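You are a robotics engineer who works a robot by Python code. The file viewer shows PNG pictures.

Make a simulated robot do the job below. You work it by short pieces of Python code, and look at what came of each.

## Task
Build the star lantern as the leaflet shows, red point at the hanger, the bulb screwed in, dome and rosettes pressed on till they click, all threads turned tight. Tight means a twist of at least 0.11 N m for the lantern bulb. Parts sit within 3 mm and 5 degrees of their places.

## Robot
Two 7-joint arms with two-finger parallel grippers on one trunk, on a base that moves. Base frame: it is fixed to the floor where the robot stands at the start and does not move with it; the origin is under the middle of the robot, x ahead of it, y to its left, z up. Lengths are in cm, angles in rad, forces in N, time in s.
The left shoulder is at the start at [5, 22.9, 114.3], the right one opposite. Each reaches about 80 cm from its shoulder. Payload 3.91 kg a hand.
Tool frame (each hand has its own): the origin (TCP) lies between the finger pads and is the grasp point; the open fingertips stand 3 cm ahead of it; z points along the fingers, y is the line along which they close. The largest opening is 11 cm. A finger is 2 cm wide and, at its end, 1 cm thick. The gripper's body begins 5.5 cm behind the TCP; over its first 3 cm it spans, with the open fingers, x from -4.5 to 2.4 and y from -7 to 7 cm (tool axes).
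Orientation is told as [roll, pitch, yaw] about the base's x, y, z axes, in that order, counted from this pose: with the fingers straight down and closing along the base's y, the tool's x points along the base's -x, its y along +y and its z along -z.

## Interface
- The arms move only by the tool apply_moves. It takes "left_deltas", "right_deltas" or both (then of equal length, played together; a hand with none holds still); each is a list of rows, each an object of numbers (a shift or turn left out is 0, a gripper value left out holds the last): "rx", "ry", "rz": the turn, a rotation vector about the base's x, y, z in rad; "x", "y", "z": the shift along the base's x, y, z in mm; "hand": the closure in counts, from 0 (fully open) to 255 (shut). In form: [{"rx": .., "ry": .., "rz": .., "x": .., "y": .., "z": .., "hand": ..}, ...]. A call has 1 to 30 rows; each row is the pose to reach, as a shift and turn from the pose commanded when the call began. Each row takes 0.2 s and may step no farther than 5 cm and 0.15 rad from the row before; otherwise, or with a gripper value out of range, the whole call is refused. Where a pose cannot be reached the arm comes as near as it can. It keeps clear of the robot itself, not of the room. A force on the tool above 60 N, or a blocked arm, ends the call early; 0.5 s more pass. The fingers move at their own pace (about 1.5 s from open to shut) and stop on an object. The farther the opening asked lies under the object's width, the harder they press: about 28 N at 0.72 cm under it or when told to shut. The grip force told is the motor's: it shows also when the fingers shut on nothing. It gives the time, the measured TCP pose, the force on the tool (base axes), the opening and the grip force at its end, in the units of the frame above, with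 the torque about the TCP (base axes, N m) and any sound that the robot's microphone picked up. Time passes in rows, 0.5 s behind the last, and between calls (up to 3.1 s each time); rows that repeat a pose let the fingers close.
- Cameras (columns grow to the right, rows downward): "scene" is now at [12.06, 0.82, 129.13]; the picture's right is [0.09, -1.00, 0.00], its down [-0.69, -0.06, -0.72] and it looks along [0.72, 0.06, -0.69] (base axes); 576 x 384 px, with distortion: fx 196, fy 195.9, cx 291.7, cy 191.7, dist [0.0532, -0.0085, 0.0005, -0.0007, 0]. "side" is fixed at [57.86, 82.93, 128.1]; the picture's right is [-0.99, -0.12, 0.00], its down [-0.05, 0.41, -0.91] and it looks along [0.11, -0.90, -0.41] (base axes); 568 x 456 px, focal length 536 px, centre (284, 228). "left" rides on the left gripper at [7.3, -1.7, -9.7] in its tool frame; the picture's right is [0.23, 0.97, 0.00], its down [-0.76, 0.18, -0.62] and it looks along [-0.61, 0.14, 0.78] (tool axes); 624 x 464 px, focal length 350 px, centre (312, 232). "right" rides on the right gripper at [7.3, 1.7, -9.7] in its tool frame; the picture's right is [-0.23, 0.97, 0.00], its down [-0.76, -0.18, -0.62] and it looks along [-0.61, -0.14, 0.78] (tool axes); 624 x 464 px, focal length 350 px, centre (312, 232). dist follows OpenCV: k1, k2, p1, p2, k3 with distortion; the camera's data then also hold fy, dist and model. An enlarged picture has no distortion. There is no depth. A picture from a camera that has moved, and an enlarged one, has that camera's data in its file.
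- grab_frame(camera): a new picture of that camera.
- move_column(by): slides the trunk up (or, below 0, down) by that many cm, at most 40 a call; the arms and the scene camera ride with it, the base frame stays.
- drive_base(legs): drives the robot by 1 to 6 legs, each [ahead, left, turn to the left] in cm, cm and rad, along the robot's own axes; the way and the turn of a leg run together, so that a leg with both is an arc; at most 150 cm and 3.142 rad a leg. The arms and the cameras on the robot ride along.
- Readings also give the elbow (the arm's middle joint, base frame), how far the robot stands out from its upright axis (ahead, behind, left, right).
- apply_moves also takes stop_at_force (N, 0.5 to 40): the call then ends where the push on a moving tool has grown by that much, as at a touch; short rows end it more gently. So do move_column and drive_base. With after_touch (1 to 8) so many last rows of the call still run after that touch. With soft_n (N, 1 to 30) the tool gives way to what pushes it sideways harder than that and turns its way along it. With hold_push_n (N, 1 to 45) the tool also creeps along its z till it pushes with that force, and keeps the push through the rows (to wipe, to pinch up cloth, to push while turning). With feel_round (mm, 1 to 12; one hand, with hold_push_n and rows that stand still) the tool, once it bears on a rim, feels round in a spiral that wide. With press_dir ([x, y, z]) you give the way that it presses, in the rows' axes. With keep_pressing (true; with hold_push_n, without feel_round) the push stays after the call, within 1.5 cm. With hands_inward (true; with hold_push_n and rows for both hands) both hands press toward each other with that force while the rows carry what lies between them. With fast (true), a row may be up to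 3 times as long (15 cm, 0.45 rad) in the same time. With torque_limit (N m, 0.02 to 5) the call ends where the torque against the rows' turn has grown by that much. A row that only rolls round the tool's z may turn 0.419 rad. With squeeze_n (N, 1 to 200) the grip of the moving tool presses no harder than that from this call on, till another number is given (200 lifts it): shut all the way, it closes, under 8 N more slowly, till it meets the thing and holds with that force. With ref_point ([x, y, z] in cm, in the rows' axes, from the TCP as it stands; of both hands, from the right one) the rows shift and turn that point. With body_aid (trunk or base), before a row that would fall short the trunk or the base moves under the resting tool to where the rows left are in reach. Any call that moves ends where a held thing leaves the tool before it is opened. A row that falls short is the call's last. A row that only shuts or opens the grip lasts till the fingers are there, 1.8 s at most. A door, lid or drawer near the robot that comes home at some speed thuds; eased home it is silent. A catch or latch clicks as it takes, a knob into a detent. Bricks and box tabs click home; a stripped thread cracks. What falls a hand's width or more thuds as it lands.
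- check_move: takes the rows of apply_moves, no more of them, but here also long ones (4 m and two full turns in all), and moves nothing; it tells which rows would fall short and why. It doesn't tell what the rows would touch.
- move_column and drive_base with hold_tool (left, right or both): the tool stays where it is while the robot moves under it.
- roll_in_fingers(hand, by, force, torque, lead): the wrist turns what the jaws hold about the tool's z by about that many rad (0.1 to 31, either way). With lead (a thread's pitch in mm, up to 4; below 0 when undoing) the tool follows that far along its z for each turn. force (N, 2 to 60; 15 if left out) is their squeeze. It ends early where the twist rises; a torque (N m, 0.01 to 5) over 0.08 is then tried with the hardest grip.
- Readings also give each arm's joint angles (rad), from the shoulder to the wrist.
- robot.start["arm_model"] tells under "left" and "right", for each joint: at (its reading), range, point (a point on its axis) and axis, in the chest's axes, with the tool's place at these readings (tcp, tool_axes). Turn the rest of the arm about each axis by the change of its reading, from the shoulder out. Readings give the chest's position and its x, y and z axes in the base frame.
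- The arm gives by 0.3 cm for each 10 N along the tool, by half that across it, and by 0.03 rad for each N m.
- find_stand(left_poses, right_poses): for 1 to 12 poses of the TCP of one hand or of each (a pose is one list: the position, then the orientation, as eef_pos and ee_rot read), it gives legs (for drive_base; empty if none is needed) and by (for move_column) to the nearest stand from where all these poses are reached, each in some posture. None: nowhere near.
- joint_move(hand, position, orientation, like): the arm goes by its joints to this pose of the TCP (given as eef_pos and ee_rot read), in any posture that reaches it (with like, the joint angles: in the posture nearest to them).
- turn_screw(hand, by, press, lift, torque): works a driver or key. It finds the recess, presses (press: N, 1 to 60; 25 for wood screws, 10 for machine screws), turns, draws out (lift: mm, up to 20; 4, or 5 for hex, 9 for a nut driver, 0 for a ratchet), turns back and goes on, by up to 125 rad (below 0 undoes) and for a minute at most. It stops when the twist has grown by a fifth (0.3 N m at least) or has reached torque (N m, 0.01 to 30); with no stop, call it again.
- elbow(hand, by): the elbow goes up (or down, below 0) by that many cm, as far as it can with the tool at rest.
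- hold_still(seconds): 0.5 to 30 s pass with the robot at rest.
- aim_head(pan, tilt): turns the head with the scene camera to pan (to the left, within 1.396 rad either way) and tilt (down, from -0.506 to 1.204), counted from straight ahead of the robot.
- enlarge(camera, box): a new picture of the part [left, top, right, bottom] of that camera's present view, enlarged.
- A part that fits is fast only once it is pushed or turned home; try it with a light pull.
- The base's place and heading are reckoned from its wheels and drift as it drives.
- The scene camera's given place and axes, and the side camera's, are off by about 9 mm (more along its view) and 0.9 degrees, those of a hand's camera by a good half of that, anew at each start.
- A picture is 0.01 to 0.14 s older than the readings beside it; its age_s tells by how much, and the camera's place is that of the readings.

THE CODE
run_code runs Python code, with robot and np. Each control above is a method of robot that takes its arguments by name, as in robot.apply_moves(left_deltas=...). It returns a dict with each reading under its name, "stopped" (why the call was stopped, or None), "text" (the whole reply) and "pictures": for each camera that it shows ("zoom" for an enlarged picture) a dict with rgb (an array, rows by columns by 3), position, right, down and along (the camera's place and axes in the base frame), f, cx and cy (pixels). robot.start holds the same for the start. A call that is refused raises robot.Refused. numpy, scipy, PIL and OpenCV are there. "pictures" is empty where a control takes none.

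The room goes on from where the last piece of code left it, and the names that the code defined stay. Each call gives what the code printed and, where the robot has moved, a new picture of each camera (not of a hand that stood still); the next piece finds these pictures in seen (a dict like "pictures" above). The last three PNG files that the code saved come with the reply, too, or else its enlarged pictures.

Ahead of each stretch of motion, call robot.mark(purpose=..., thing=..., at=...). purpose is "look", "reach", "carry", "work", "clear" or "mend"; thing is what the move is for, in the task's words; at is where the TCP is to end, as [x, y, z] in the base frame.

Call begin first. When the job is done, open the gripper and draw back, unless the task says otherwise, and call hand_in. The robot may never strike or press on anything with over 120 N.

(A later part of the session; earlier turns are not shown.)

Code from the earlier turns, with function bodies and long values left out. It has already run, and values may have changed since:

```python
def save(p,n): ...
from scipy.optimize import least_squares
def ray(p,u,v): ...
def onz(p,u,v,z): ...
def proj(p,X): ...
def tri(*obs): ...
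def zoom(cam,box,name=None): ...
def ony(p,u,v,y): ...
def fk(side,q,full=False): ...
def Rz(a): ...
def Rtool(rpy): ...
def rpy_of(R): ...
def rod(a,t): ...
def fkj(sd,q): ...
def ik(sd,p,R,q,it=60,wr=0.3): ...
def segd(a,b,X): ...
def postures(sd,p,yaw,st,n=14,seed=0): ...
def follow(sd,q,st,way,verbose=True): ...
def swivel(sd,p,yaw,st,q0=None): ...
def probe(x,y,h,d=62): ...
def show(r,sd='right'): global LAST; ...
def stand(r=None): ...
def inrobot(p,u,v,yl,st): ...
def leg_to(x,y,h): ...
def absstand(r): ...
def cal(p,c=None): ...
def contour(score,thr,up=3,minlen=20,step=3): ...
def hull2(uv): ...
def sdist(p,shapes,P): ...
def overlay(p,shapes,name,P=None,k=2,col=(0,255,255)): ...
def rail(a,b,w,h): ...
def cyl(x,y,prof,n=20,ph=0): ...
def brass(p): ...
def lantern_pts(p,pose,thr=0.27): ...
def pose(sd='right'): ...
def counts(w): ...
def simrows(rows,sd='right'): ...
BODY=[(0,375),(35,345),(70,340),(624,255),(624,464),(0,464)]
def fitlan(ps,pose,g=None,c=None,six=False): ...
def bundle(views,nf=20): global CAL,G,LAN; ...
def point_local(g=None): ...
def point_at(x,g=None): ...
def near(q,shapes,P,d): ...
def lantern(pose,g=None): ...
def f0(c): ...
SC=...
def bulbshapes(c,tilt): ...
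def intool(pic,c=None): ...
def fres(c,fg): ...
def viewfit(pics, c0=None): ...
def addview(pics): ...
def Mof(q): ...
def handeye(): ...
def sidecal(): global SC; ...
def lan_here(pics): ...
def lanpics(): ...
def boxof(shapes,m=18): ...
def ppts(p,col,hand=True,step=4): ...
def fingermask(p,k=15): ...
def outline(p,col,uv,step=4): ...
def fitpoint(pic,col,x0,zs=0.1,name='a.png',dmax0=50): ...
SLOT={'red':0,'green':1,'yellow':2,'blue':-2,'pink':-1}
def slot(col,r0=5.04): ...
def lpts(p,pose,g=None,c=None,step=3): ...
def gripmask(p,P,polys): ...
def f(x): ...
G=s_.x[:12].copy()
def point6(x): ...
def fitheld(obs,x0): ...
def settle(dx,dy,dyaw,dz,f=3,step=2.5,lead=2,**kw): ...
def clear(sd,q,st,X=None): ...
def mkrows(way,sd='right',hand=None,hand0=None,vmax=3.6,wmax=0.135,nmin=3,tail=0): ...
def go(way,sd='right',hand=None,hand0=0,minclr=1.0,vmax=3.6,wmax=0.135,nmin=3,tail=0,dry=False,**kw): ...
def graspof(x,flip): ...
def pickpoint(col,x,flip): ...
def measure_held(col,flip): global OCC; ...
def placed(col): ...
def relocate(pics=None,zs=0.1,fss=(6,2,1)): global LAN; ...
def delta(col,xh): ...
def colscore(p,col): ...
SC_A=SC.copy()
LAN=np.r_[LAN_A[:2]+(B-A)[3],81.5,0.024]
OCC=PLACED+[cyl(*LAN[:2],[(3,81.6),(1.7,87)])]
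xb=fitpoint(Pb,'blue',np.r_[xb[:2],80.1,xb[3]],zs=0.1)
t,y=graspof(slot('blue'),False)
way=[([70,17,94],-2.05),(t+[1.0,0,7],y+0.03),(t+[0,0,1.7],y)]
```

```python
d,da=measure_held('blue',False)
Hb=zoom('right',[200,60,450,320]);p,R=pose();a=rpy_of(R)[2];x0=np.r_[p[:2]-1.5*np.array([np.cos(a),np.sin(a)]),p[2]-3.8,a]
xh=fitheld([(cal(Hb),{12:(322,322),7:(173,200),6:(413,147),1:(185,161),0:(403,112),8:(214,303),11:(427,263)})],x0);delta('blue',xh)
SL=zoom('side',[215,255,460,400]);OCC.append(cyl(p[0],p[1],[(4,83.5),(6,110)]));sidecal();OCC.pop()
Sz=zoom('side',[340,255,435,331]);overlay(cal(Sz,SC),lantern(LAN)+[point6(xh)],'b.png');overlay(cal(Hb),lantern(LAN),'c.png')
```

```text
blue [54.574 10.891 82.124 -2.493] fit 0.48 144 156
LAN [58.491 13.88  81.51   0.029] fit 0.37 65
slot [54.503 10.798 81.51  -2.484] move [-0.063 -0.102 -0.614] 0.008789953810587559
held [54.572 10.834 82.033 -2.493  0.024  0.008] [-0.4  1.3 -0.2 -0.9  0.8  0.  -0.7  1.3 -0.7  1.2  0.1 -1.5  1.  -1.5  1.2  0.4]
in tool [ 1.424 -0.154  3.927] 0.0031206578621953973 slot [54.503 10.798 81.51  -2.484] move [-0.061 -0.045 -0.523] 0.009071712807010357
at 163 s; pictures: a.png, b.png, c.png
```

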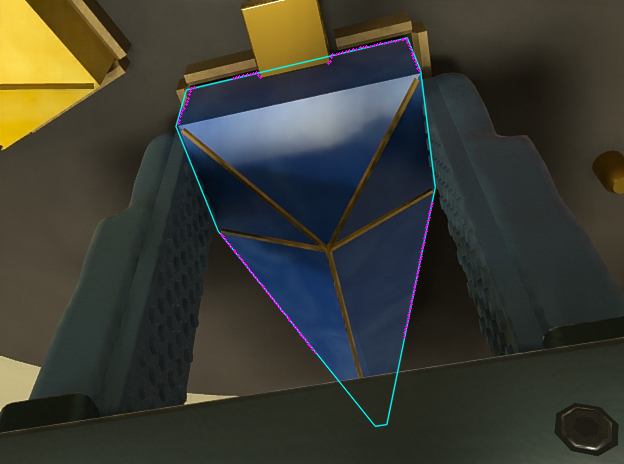

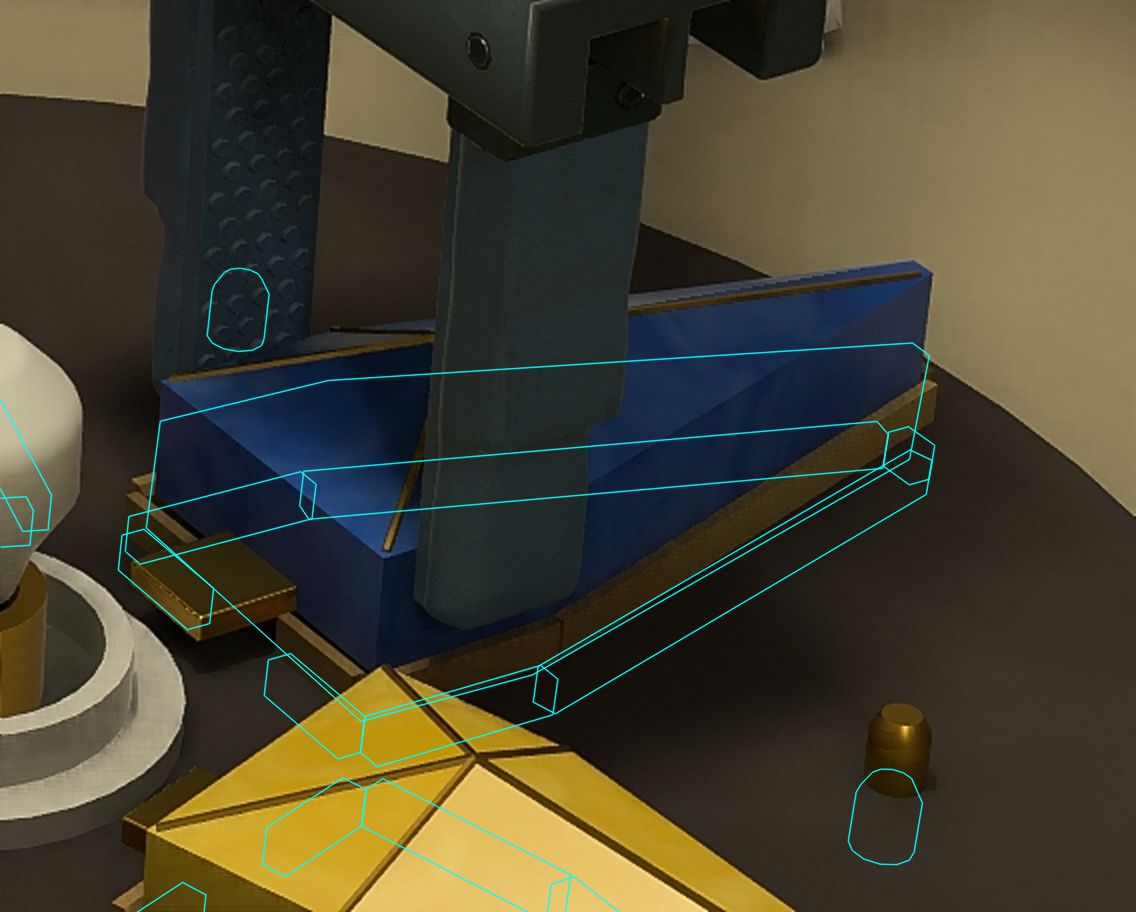

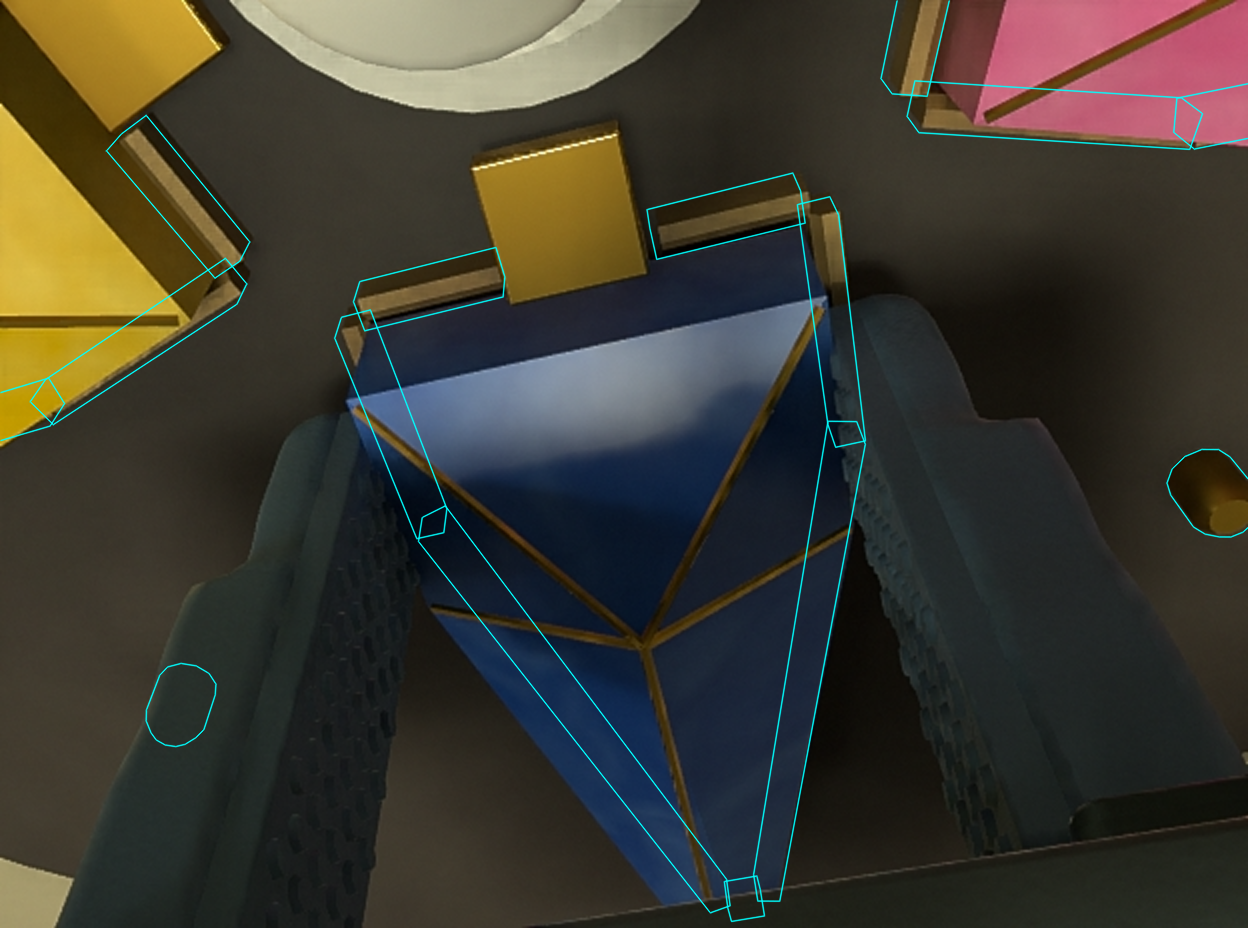

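```python
r=settle(0.0,-0.05,0.009,0.85,f=5,step=1.7)
zoom('right',[200,60,450,320],'a.png');Sz=zoom('side',[340,255,435,331],'b.png')
```

```text
stop: stopped in row 4 (right hand): the force on the tool changed by as much as was asked; the commanded pose now lies on the row's line, as far along as the tool got | t 164.3 pos [53.32, 9.75, 85.54] rot [0.005, -0.001, -2.487] F [0.3, 0.3, -0.1] T [0.01, -0.04, 0.04] open 4.88 grip 17.9
   q [1.19, 2.011, -2.251, 2.279, -2.272, 0.735, 0.983] elbow [53.26, -9.21, 127.88] chest [9.81, 19.63, 124.59] base [9.77, 19.59, 1.109]
   >> right joints allow a turn about the tool's z of: [2.443, -4.887] / stops so far: 2 / stopped in row 4 (right hand): the force on the tool changed by as much as was asked; the commanded pose now lies on the row's line, as far along as the tool got
at 164 s; pictures: scene, right, side, a.png, b.png
```

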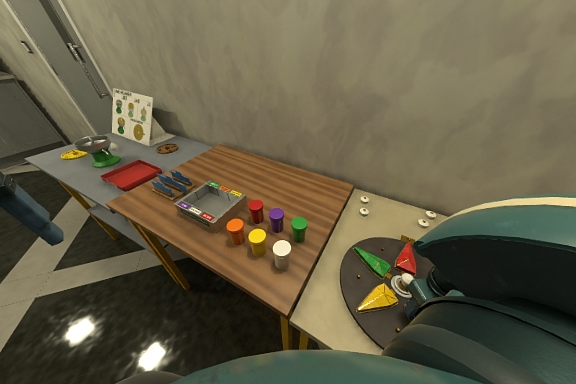

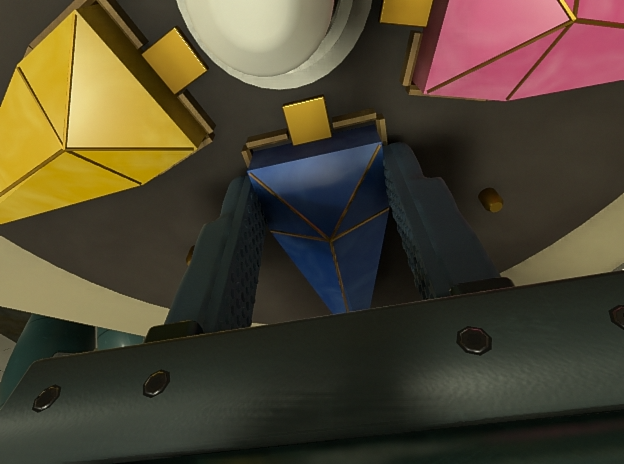

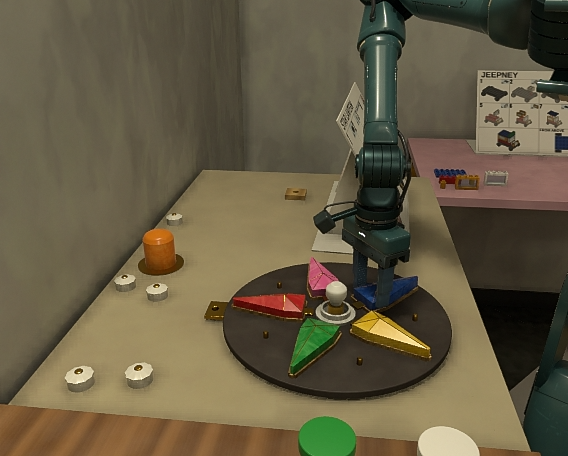

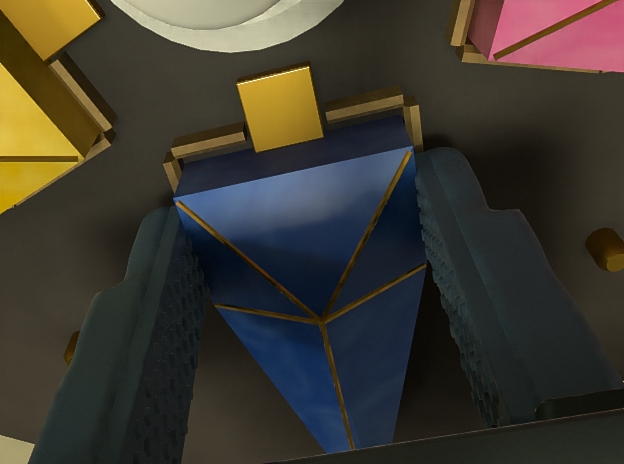

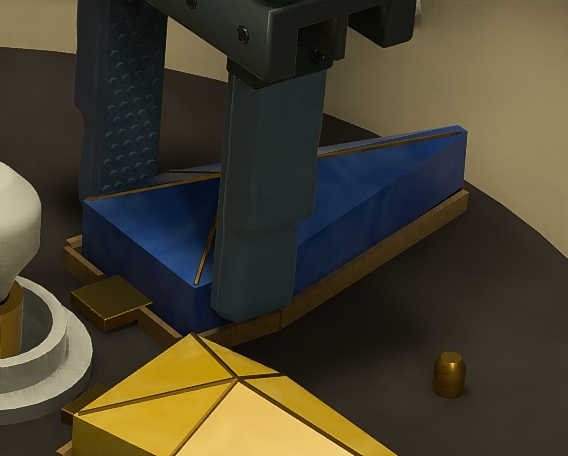

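```python
r=show(robot.apply_moves(right_deltas=[dict(x=0.9,y=0.7),dict(x=1.8,y=1.4)],stop_at_force=3))
zoom('right',[200,60,450,320],'a.png');Sz=zoom('side',[340,255,435,331],'b.png')
```

```text
stop: None | t 165.1 pos [53.56, 9.8, 85.52] rot [0.005, -0.001, -2.489] F [-1.0, -0.4, -0.1] T [0.02, 0.0, 0.05] open 4.88 grip 17.9
   q [1.19, 2.007, -2.246, 2.272, -2.264, 0.735, 0.977] elbow [53.13, -9.01, 127.86] chest [9.81, 19.62, 124.6] base [9.77, 19.59, 1.109]
   >> right joints allow a turn about the tool's z of: [2.443, -4.887] / stops so far: 2
at 165 s; pictures: scene, side, a.png, b.png
```

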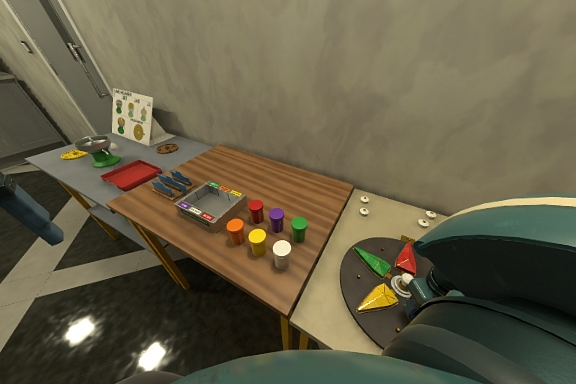

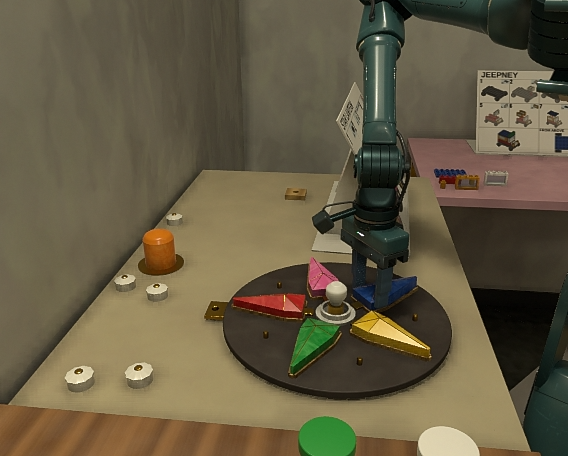

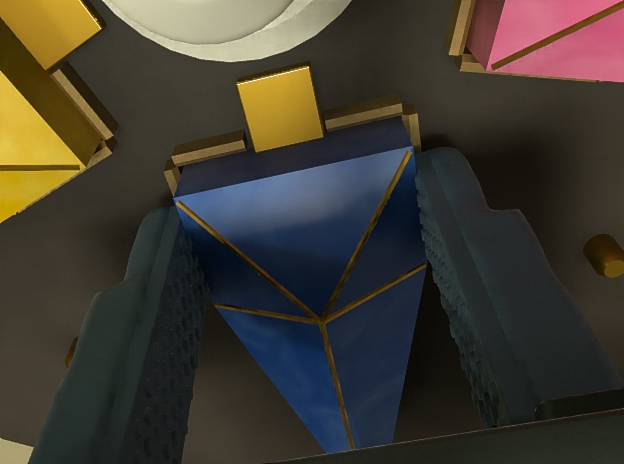

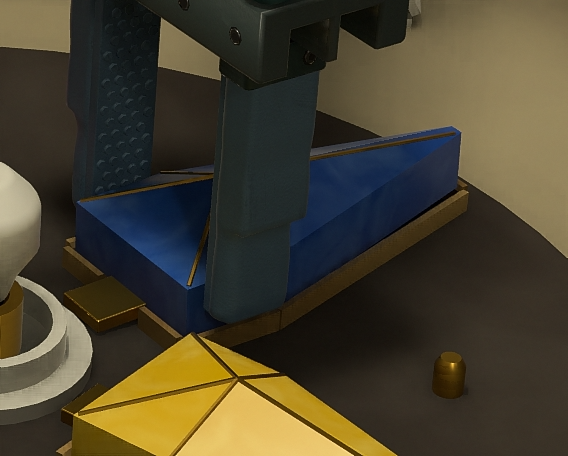

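```python
p,_=pose()
robot.mark(purpose='clear',thing='blue point',at=[float(v) for v in p+[0,0,5]])
r=show(robot.apply_moves(right_deltas=[dict(hand=counts(6.2))]))
zoom('right',[200,60,450,320],'a.png');Sz=zoom('side',[340,255,435,331],'b.png')
```

```text
stop: None | t 165.7 pos [53.57, 9.79, 85.52] rot [0.005, -0.002, -2.483] F [0.8, 0.6, 0.9] T [-0.02, 0.02, 0.01] open 6.22 grip 0.1
   q [1.189, 2.007, -2.244, 2.272, -2.264, 0.735, 0.974] elbow [53.22, -9.32, 127.7] chest [9.8, 19.62, 124.6] base [9.77, 19.59, 1.109]
   >> right joints allow a turn about the tool's z of: [2.443, -4.887] / stops so far: 2
at 166 s; pictures: scene, right, side, a.png, b.png
```

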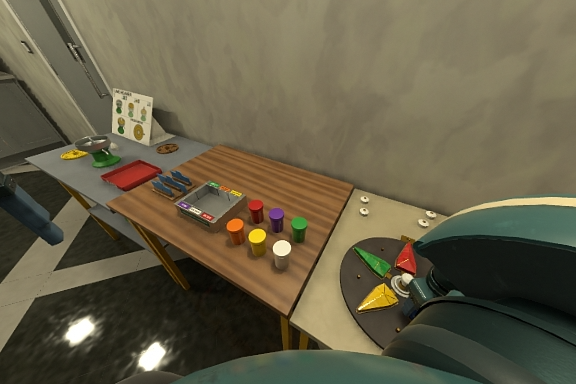

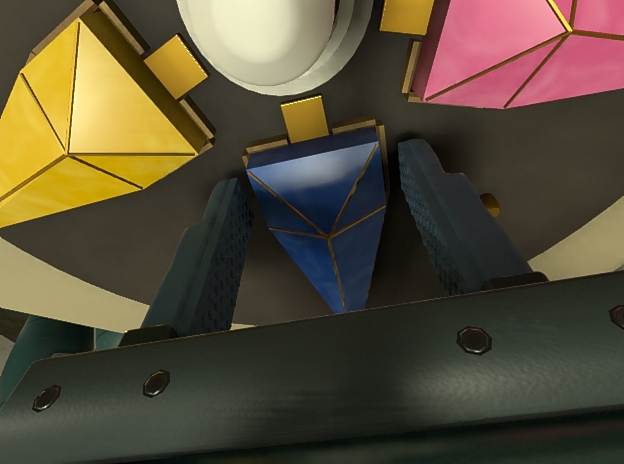

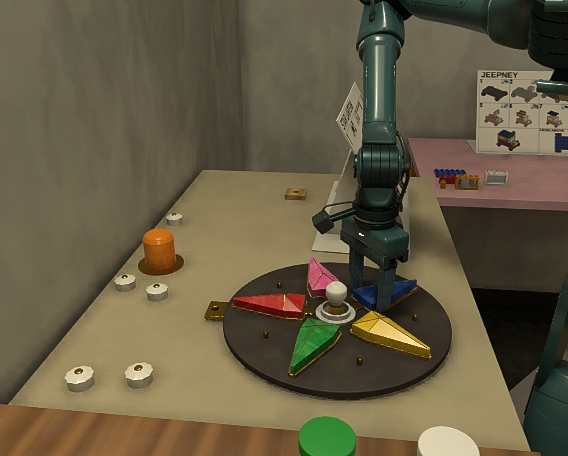

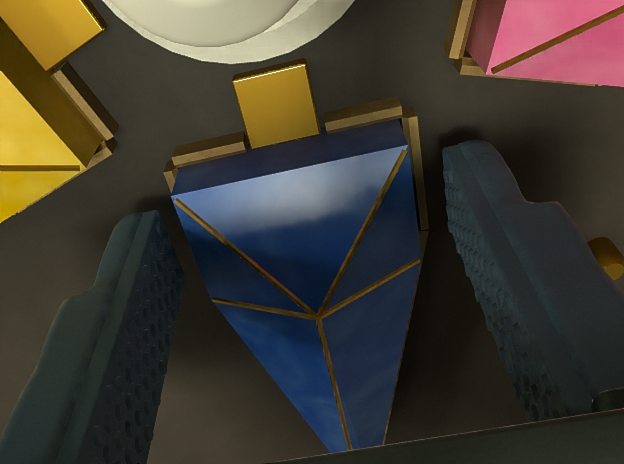

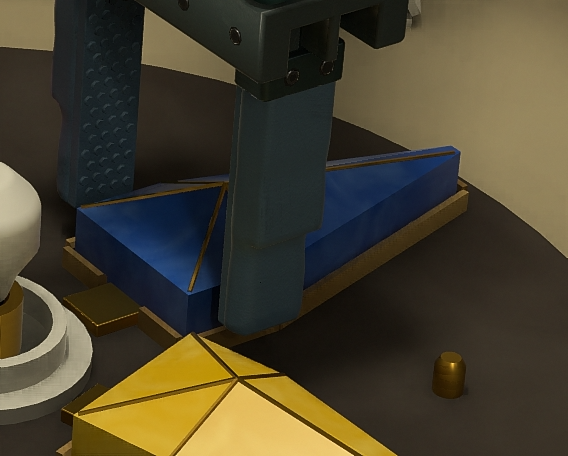

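```python
LAN=np.array([58.6,13.87,81.52,0.025]);PLACED=sum([placed(k) for k in SLOT],[])
def Rtilt(yaw,t): return Rtool([0,-t,yaw])
DOME=np.array([92.5,-0.5]);RD=Rtilt(-0.24,0.38);gD=np.r_[DOME,84.2]-1.3*RD[:,2]
robot.mark(purpose='reach',thing='dome',at=[float(v) for v in gD])
p,_=pose()
way=[(p+[0,0,5],-2.45),([64,8,94.5],Rtilt(-1.6,0.08)),([78,3,94],Rtilt(-0.7,0.27)),(gD-7*RD[:,2],RD)]
r=go(way,hand=counts(9),hand0=4)
Vd=robot.grab_frame(camera='right')['pictures']['right']
Vd1=zoom('right',boxof([cyl(*DOME,[(4.7,80),(3.2,87)])],20),'a.png');Sd1=zoom('side',[110,205,205,300],'b.png');SL=zoom('side',[215,245,460,400],'c.png')
```

```text
sim: 20 rows q [ 1.03  1.77 -1.82  1.12 -1.38  0.64 -2.4 ] elbow [ 58.  -3. 126.] min clr (10.5, 'body') err 0.01
stop: None | t 170.2 pos [89.71, 0.32, 92.14] rot [-0.003, -0.372, -0.239] F [-0.8, -0.1, -0.2] T [-0.02, -0.06, -0.03] open 9.02 grip 0.1
   q [0.998, 1.765, -1.777, 1.119, -1.374, 0.654, -2.4] elbow [58.39, -3.07, 126.29] chest [9.8, 19.62, 124.58] base [9.77, 19.59, 1.109]
   >> right joints allow a turn about the tool's z of: [5.411, -0.524] / stops so far: 2
   clr {'up': 15.4, 'fore': 12.3, 'hand': 20.6, 'body': 23.6, 'cam': 21.8}
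at 170 s; pictures: scene, right, side, a.png, b.png, c.png
```

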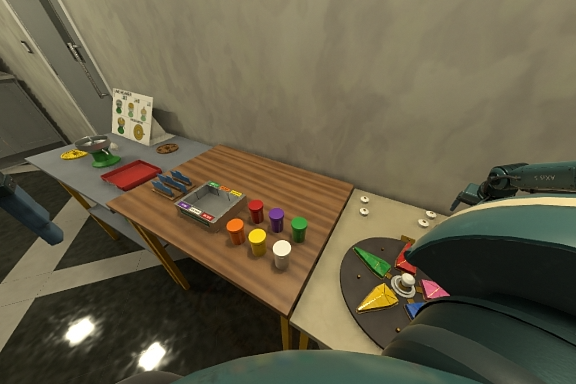

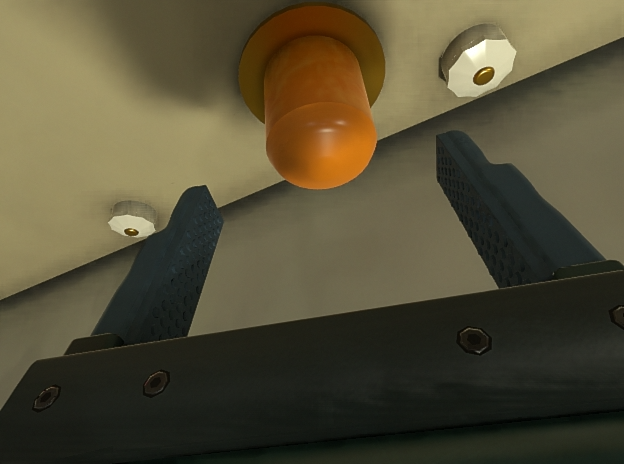

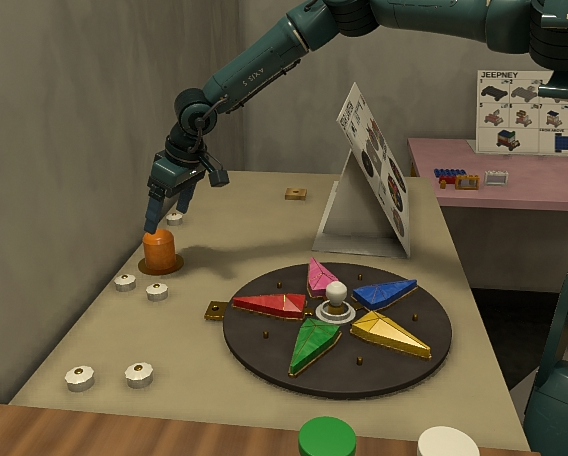

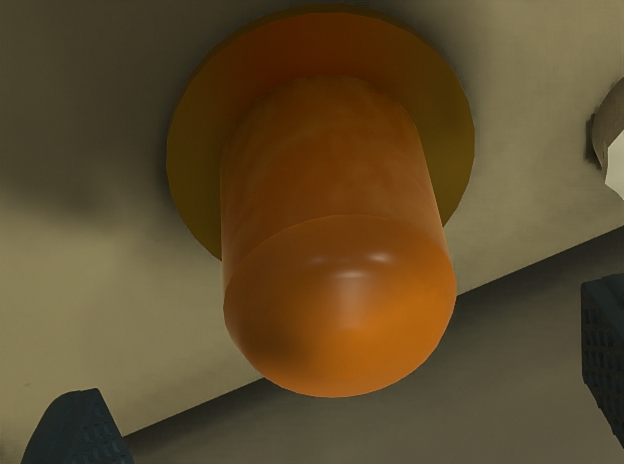

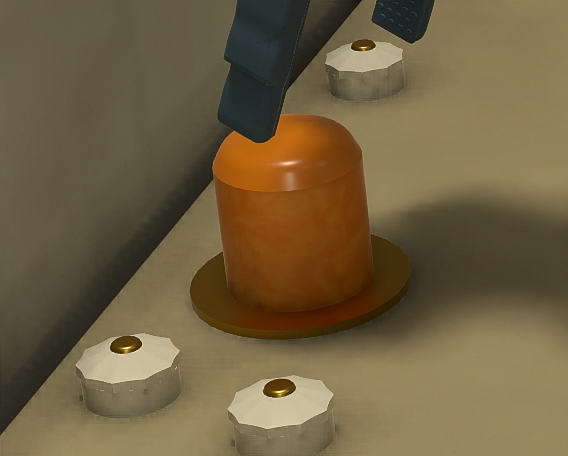

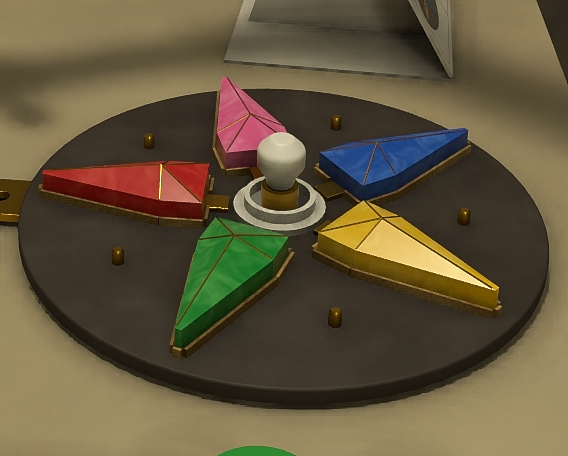

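```python
SHIFT=np.array([-0.15,0.5,-0.08])
def sidecam(p,sh=None):
    q=cal(p,SC_A);q['position']=q['position']+(SHIFT if sh is None else sh);return q
def peg(k):
    a=LAN[3]+np.pi/5+k*2*np.pi/5;return LAN[:3]+G[9]*np.array([np.cos(a),np.sin(a),0])
print(proj(sidecam(SL),np.array([peg(k)+[0,0,0.5] for k in range(5)])))
DG=np.array([4.3,0.25,2.8,5.4,6.7,1.7])
def dome_at(x,g=None,Rm=np.eye(3)):
    rf,tf,rc,hc,H,rt=DG if g is None else g
    return [V@Rm.T+x[:3] for V in (cyl(0,0,[(rf,0),(rf,tf)],40),cyl(0,0,[(rc,tf),(rc,hc),(rc*0.65+rt*0.35,hc+(H-hc)*0.6),(rt,H)],40))]
def satpts(p,thr=0.36,step=4):
    a=brass(p);sc=(a[...,0]-a[...,2])/(a.sum(2)+10);P=contour(sc,thr,step=step,minlen=60);f0,fm=fingermask(p);P=P[~fm[P[:,1].astype(int),P[:,0].astype(int)]];return P[gripmask(p,P,[BODY])]
P1=satpts(Vd1);P2=satpts(Sd1);x=np.r_[DOME,80.1,DG,0,0,0]
for dm,fs,pw in ((50,8,100),(6,1,1)):
    Q1=near(cal(Vd1),dome_at(x,x[3:9]),P1,dm);Q2=near(sidecam(Sd1),dome_at(x[:3]+x[9:],x[3:9]),P2,dm)
    s_=least_squares(lambda x:np.r_[sdist(cal(Vd1),dome_at(x,x[3:9]),Q1),sdist(sidecam(Sd1),dome_at(x[:3]+x[9:],x[3:9]),Q2),(x[3:9]-DG)*pw,x[9:]*5,(x[2]-80.1)*20],x,loss='soft_l1',f_scale=fs);x=s_.x
print(x,np.median(np.abs(s_.fun)));DG=x[3:9].copy();XD=x[:3].copy()
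overlay(cal(Vd1),dome_at(XD),'a.png',Q1,k=1);overlay(sidecam(Sd1),dome_at(XD+x[9:]),'b.png',Q2,k=1)
Vr1=zoom('right',[425,15,535,105],'c.png')
```

```text
[[118.033 254.914]
 [336.123 316.584]
 [464.897 215.605]
 [336.527 121.625]
 [149.205 140.032]]
[92.756 -0.496 80.252  4.228  0.29   2.737  5.64   6.725  1.71  -0.037 -0.143 -0.359] 0.6016975079817115
at 170 s; pictures: a.png, b.png, c.png
```

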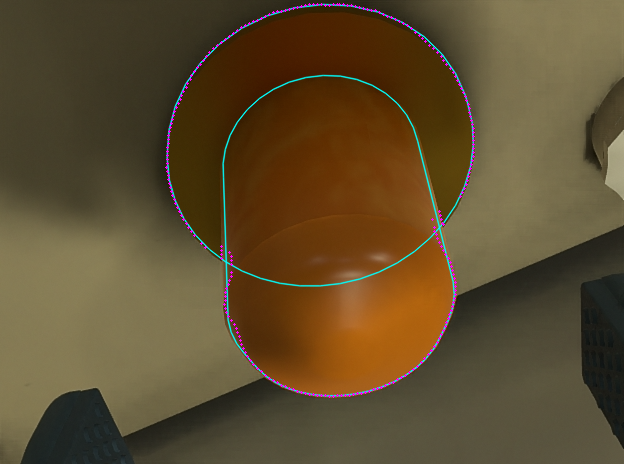

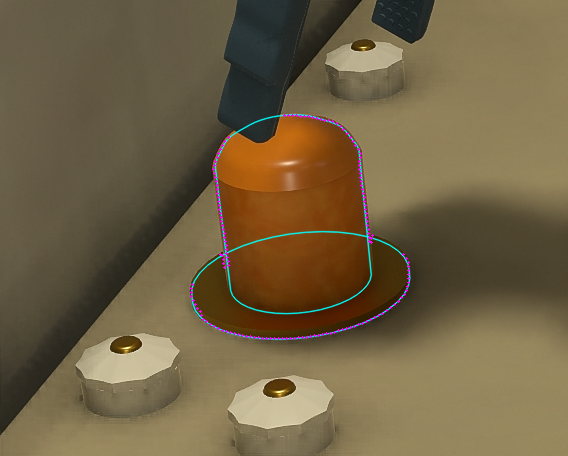

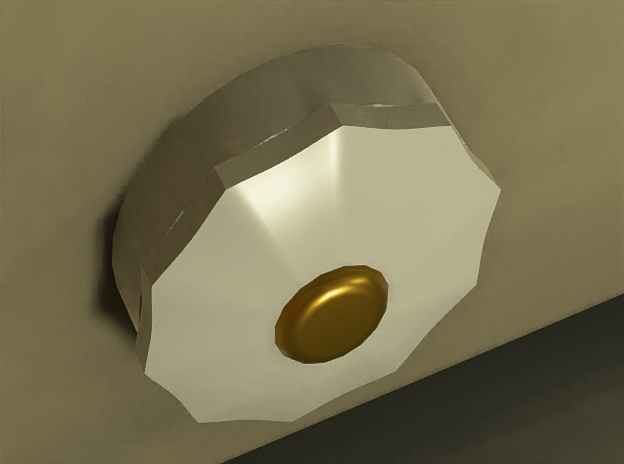

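```python
def fitdome(pic,x0,zs=0.15,name=None,dm0=40):
    q=cal(pic);P=satpts(pic);x=np.array(x0,float)
    for dm,fs in ((dm0,8),(6,1)):
        Q=near(q,dome_at(x),P,dm);s_=least_squares(lambda x:np.r_[sdist(q,dome_at(x),Q),(x[2]-x0[2])/zs*3],x,loss='soft_l1',f_scale=fs);x=s_.x
    print('dome',x,'fit %.2f'%np.median(np.abs(s_.fun)),len(Q))
    if name:overlay(q,dome_at(x),name,Q,k=1)
    return x
DG[2]=2.78
gD=np.r_[XD[:2],84.1]-1.3*RD[:,2]
robot.mark(purpose='reach',thing='dome',at=[float(v) for v in gD])
r=go([(gD-3*RD[:,2],RD),(gD,RD)],vmax=1.0,stop_at_force=5);assert r['stopped'] is None
Vd2=zoom('right',boxof(dome_at(XD),20));xd=fitdome(Vd2,XD,name='a.png');d=(np.r_[xd[:2],84.1]-1.3*RD[:,2]-pose()[0])*10;print(d);assert np.linalg.norm(d)<7
row=dict(x=float(d[0]*.6),y=float(d[1]*.6),z=float(d[2]*.5))
r=show(robot.apply_moves(right_deltas=[dict(row,hand=counts(7)),dict(row,hand=255)],squeeze_n=200))
Vd3=zoom('right',boxof(dome_at(XD),20));xd=fitdome(Vd3,xd,name='b.png');p,R=pose();DinT=R.T@(xd-p);DupT=R.T@[0,0,1];print(DinT,DupT)
```

```text
sim: 9 rows q [ 0.89  1.48 -2.02  0.73 -0.77  0.51 -2.77] elbow [ 61.   3. 121.] min clr (11.6, 'fore') err 0.01
stop: None | t 173.6 pos [92.09, -0.29, 85.02] rot [-0.001, -0.389, -0.236] F [-0.3, 0.0, 0.2] T [0.01, 0.03, -0.01] open 9.02 grip 0.1
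   q [0.85, 1.477, -1.984, 0.728, -0.771, 0.496, -2.777] elbow [61.21, 2.73, 120.7] chest [9.81, 19.62, 124.58] base [9.77, 19.59, 1.109]
   >> right joints allow a turn about the tool's z of: [5.76, -0.175] / stops so far: 2
   clr {'up': 13.2, 'fore': 11.5, 'hand': 22.4, 'body': 24.3, 'cam': 22.4}
dome [93.091 -0.568 79.576] fit 1.23 217
[ 5.33  -1.637  2.873]
stop: None | t 175.0 pos [92.47, -0.5, 85.35] rot [-0.003, -0.389, -0.236] F [-0.3, -0.2, 1.2] T [0.02, -0.02, 0.01] open 5.58 grip 27.4
   q [0.843, 1.47, -1.977, 0.705, -0.752, 0.508, -2.794] elbow [61.24, 3.17, 120.68] chest [9.8, 19.62, 124.58] base [9.77, 19.59, 1.109]
   >> right joints allow a turn about the tool's z of: [5.934, -0.175] / stops so far: 2
dome [93.093 -0.679 79.573] fit 1.68 222
[ 1.592 -0.012  5.591] [-0.379 -0.003 -0.925]
at 175 s; pictures: scene, right, side, a.png, b.png
```

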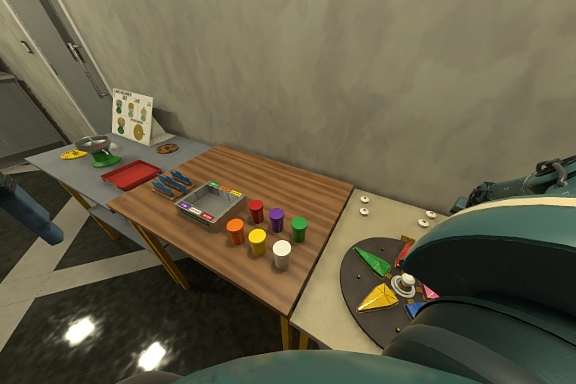

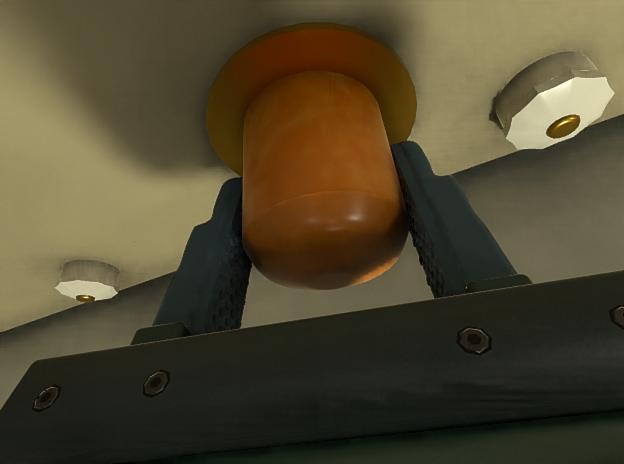

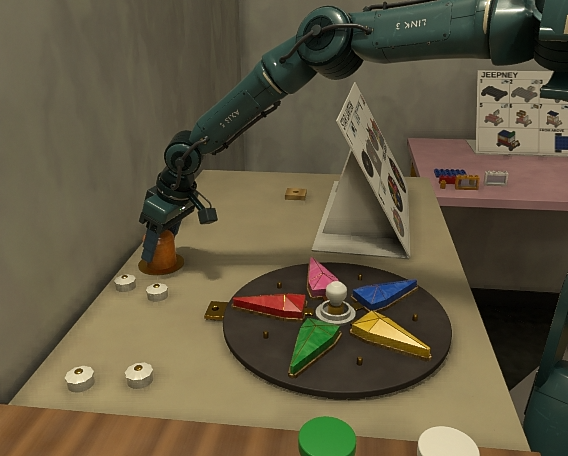

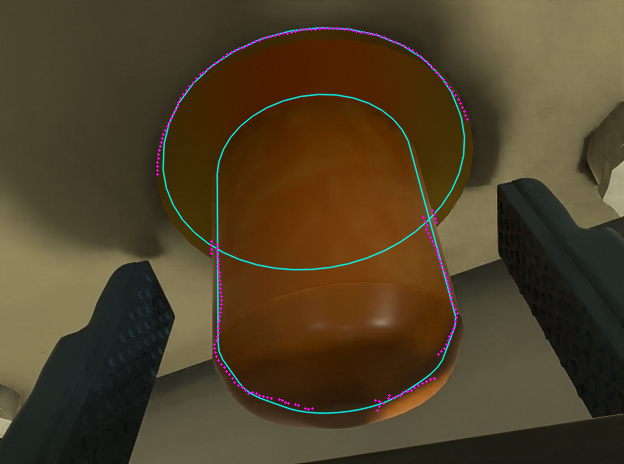

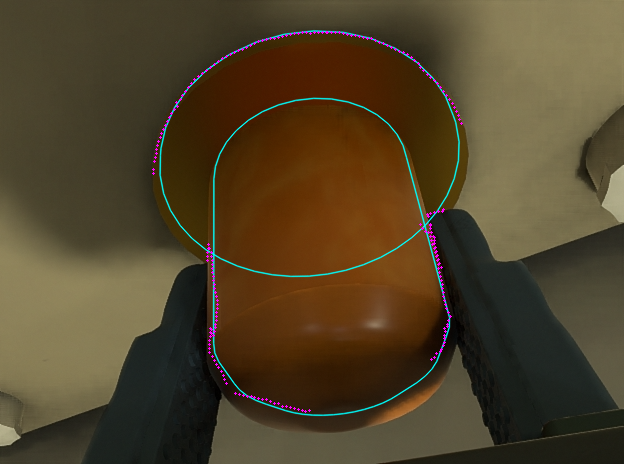

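```python
p,R=pose();DinT=R.T@(np.array([92.72,-0.58,80.2])-p);RDg=R.copy()
RP=Rz(-0.2)@RDg
tD=np.r_[LAN[:2],88.3]-RP@DinT
robot.mark(purpose='carry',thing='dome',at=[float(v) for v in tD-[0,0,6.3]])
r=go([(p+[-0.6,0.2,4],None),([76,7,95],Rz(-0.1)@RDg),(tD+[2,-0.7,1.2],RP),(tD,RP)],vmax=3.2)
Vd4=robot.grab_frame(camera='right')['pictures']['right'];Sd4=zoom('side',[280,215,400,335],'b.png')
p,R=pose();xd=p+R@DinT;overlay(sidecam(Sd4),dome_at(xd)+[cyl(*LAN[:2],[(2.4,82.7)],40)],'b.png');overlay(cal(Vd4),dome_at(xd)+lantern(LAN),'a.png')
```

```text
sim: 15 rows q [ 0.96  1.93 -1.77  2.47 -2.43  1.21 -0.75] elbow [ 56.  -6. 129.] min clr (11.7, 'fore') err 0.01
stop: None | t 178.5 pos [58.35, 13.93, 93.33] rot [-0.002, -0.387, -0.442] F [0.0, -0.3, -0.2] T [-0.02, 0.02, -0.01] open 5.58 grip 27.9
   q [1.025, 1.943, -1.822, 2.471, -2.426, 1.225, -0.77] elbow [55.29, -6.61, 128.98] chest [9.71, 19.6, 124.48] base [9.77, 19.59, 1.109]
   >> right joints allow a turn about the tool's z of: [4.538, -2.443] / stops so far: 2
   clr {'up': 17.7, 'fore': 15.5, 'hand': 19.9, 'body': 15.4, 'cam': 28.3}
at 178 s; pictures: scene, right, side, b.png, a.png
```

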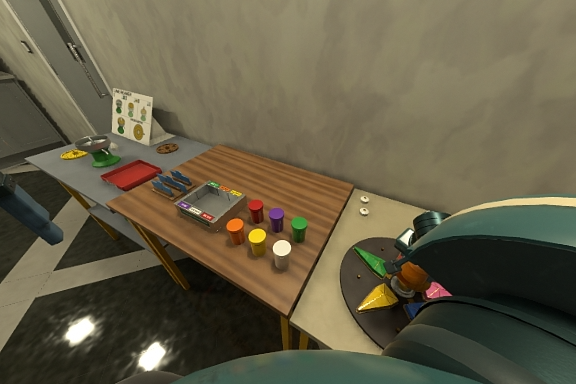

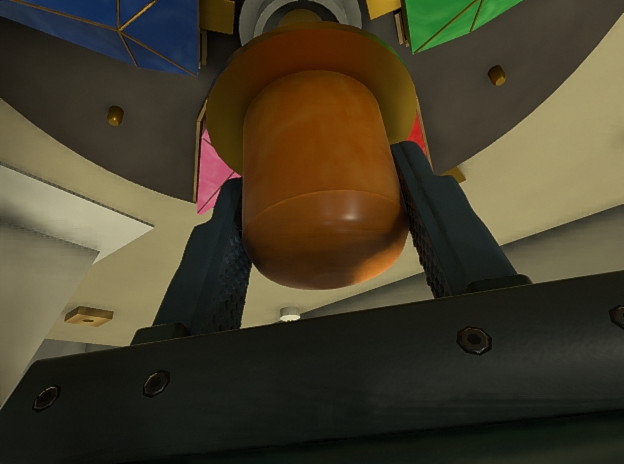

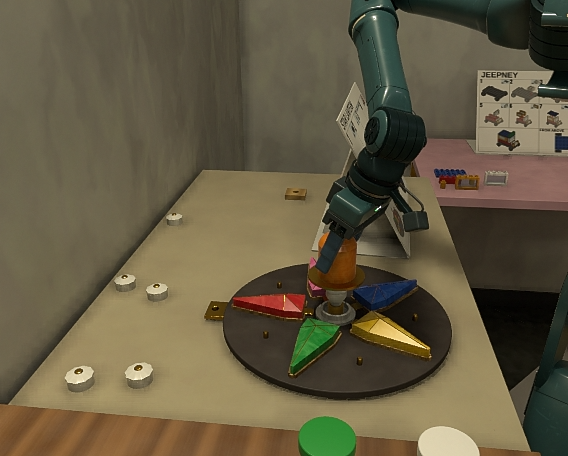

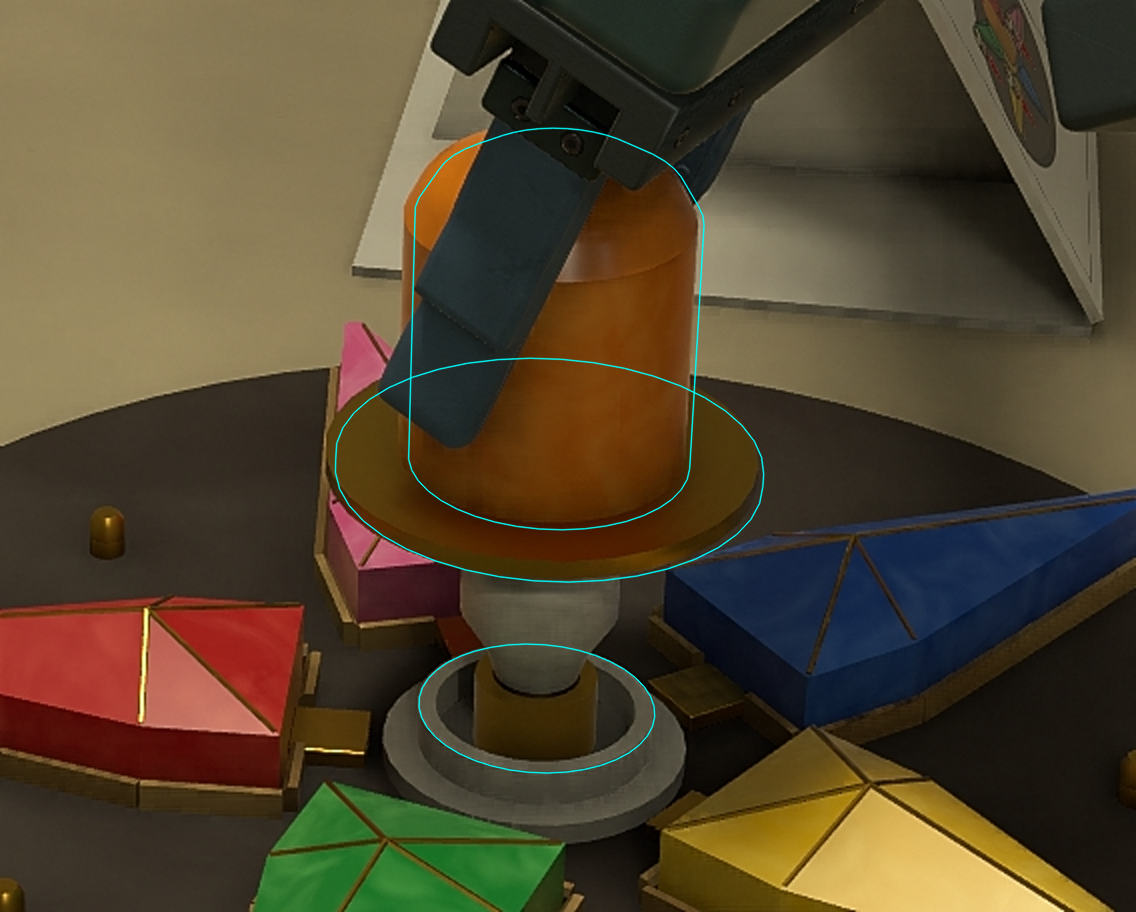

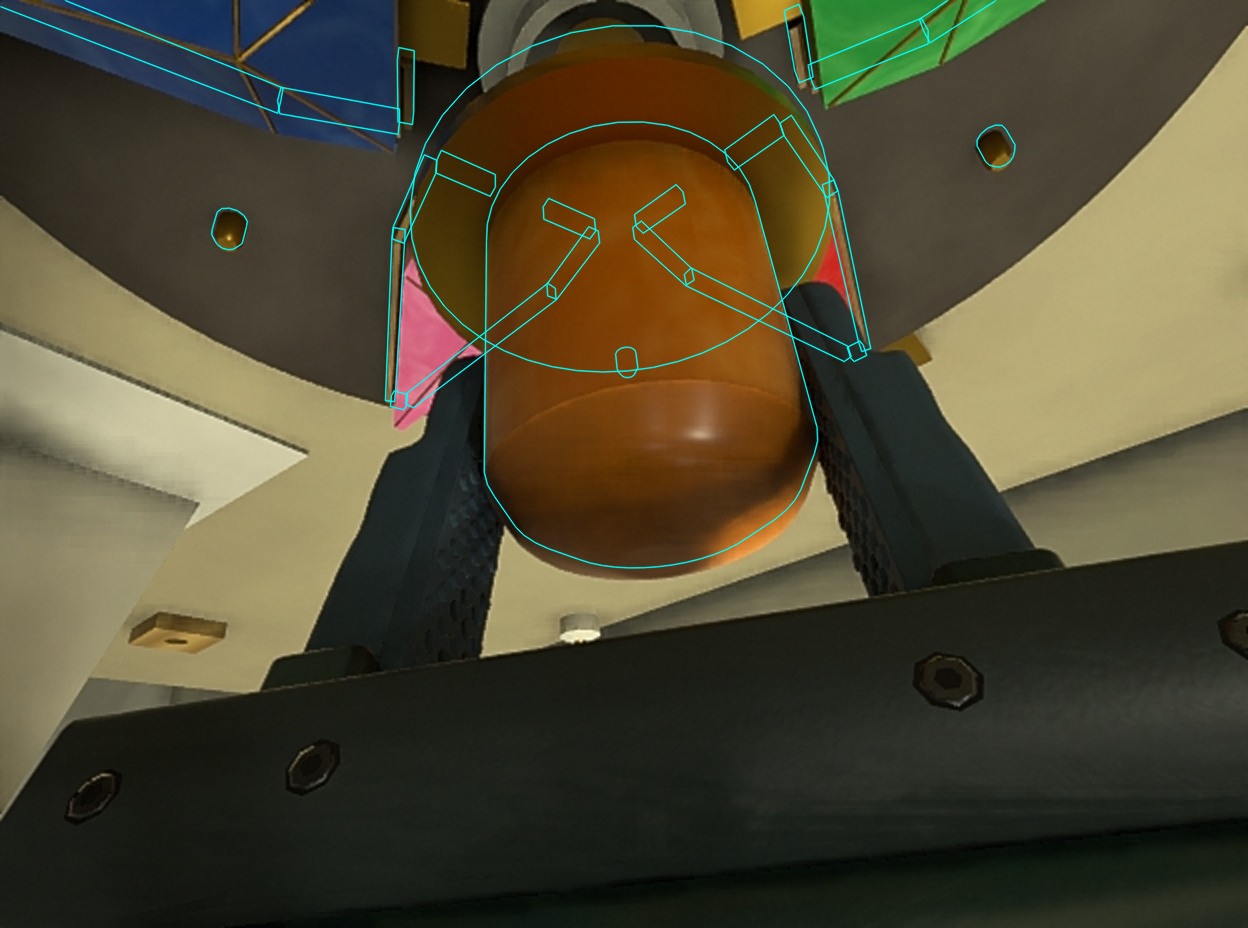

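```python
xd=xd+[0.13,-0.06,0.15];DinT=R.T@(xd-p);print(xd,LAN)
t=p+np.r_[LAN[:2],83.3]-xd
r=go([(t+[0,0,3.8],None),(t,None)],vmax=1.0,stop_at_force=4)
Vd5=zoom('right',[150,0,480,245]);Sd5=zoom('side',[288,255,384,335])
p,R=pose();xd=p+R@DinT;print(xd)
ring=[cyl(*LAN[:2],[(2.35,82.7)],40),cyl(*LAN[:2],[(3.05,81.55),(3.05,82.0)],40)]
overlay(sidecam(Sd5),dome_at(xd)+ring,'b.png');overlay(cal(Vd5),dome_at(xd)+lantern(LAN),'a.png')
```

```text
[58.701 13.749 88.329] [58.6   13.87  81.52   0.025]
sim: 7 rows q [ 0.99  1.79 -1.95  2.36 -2.56  1.16 -0.62] elbow [ 58.  -4. 127.] min clr (13.7, 'fore') err 0.00
stop: None | t 180.9 pos [58.23, 14.3, 88.4] rot [-0.002, -0.387, -0.442] F [0.5, 0.3, 0.5] T [0.01, 0.01, 0.0] open 5.58 grip 28.1
   q [0.969, 1.778, -1.929, 2.361, -2.56, 1.166, -0.611] elbow [58.06, -3.7, 126.68] chest [9.72, 19.61, 124.48] base [9.77, 19.59, 1.109]
   >> right joints allow a turn about the tool's z of: [3.84, -2.443] / stops so far: 2
   clr {'up': 15.4, 'fore': 13.8, 'hand': 20.2, 'body': 15.6, 'cam': 28.1}
[58.581 14.119 83.399]
at 181 s; pictures: scene, right, side, b.png, a.png
```

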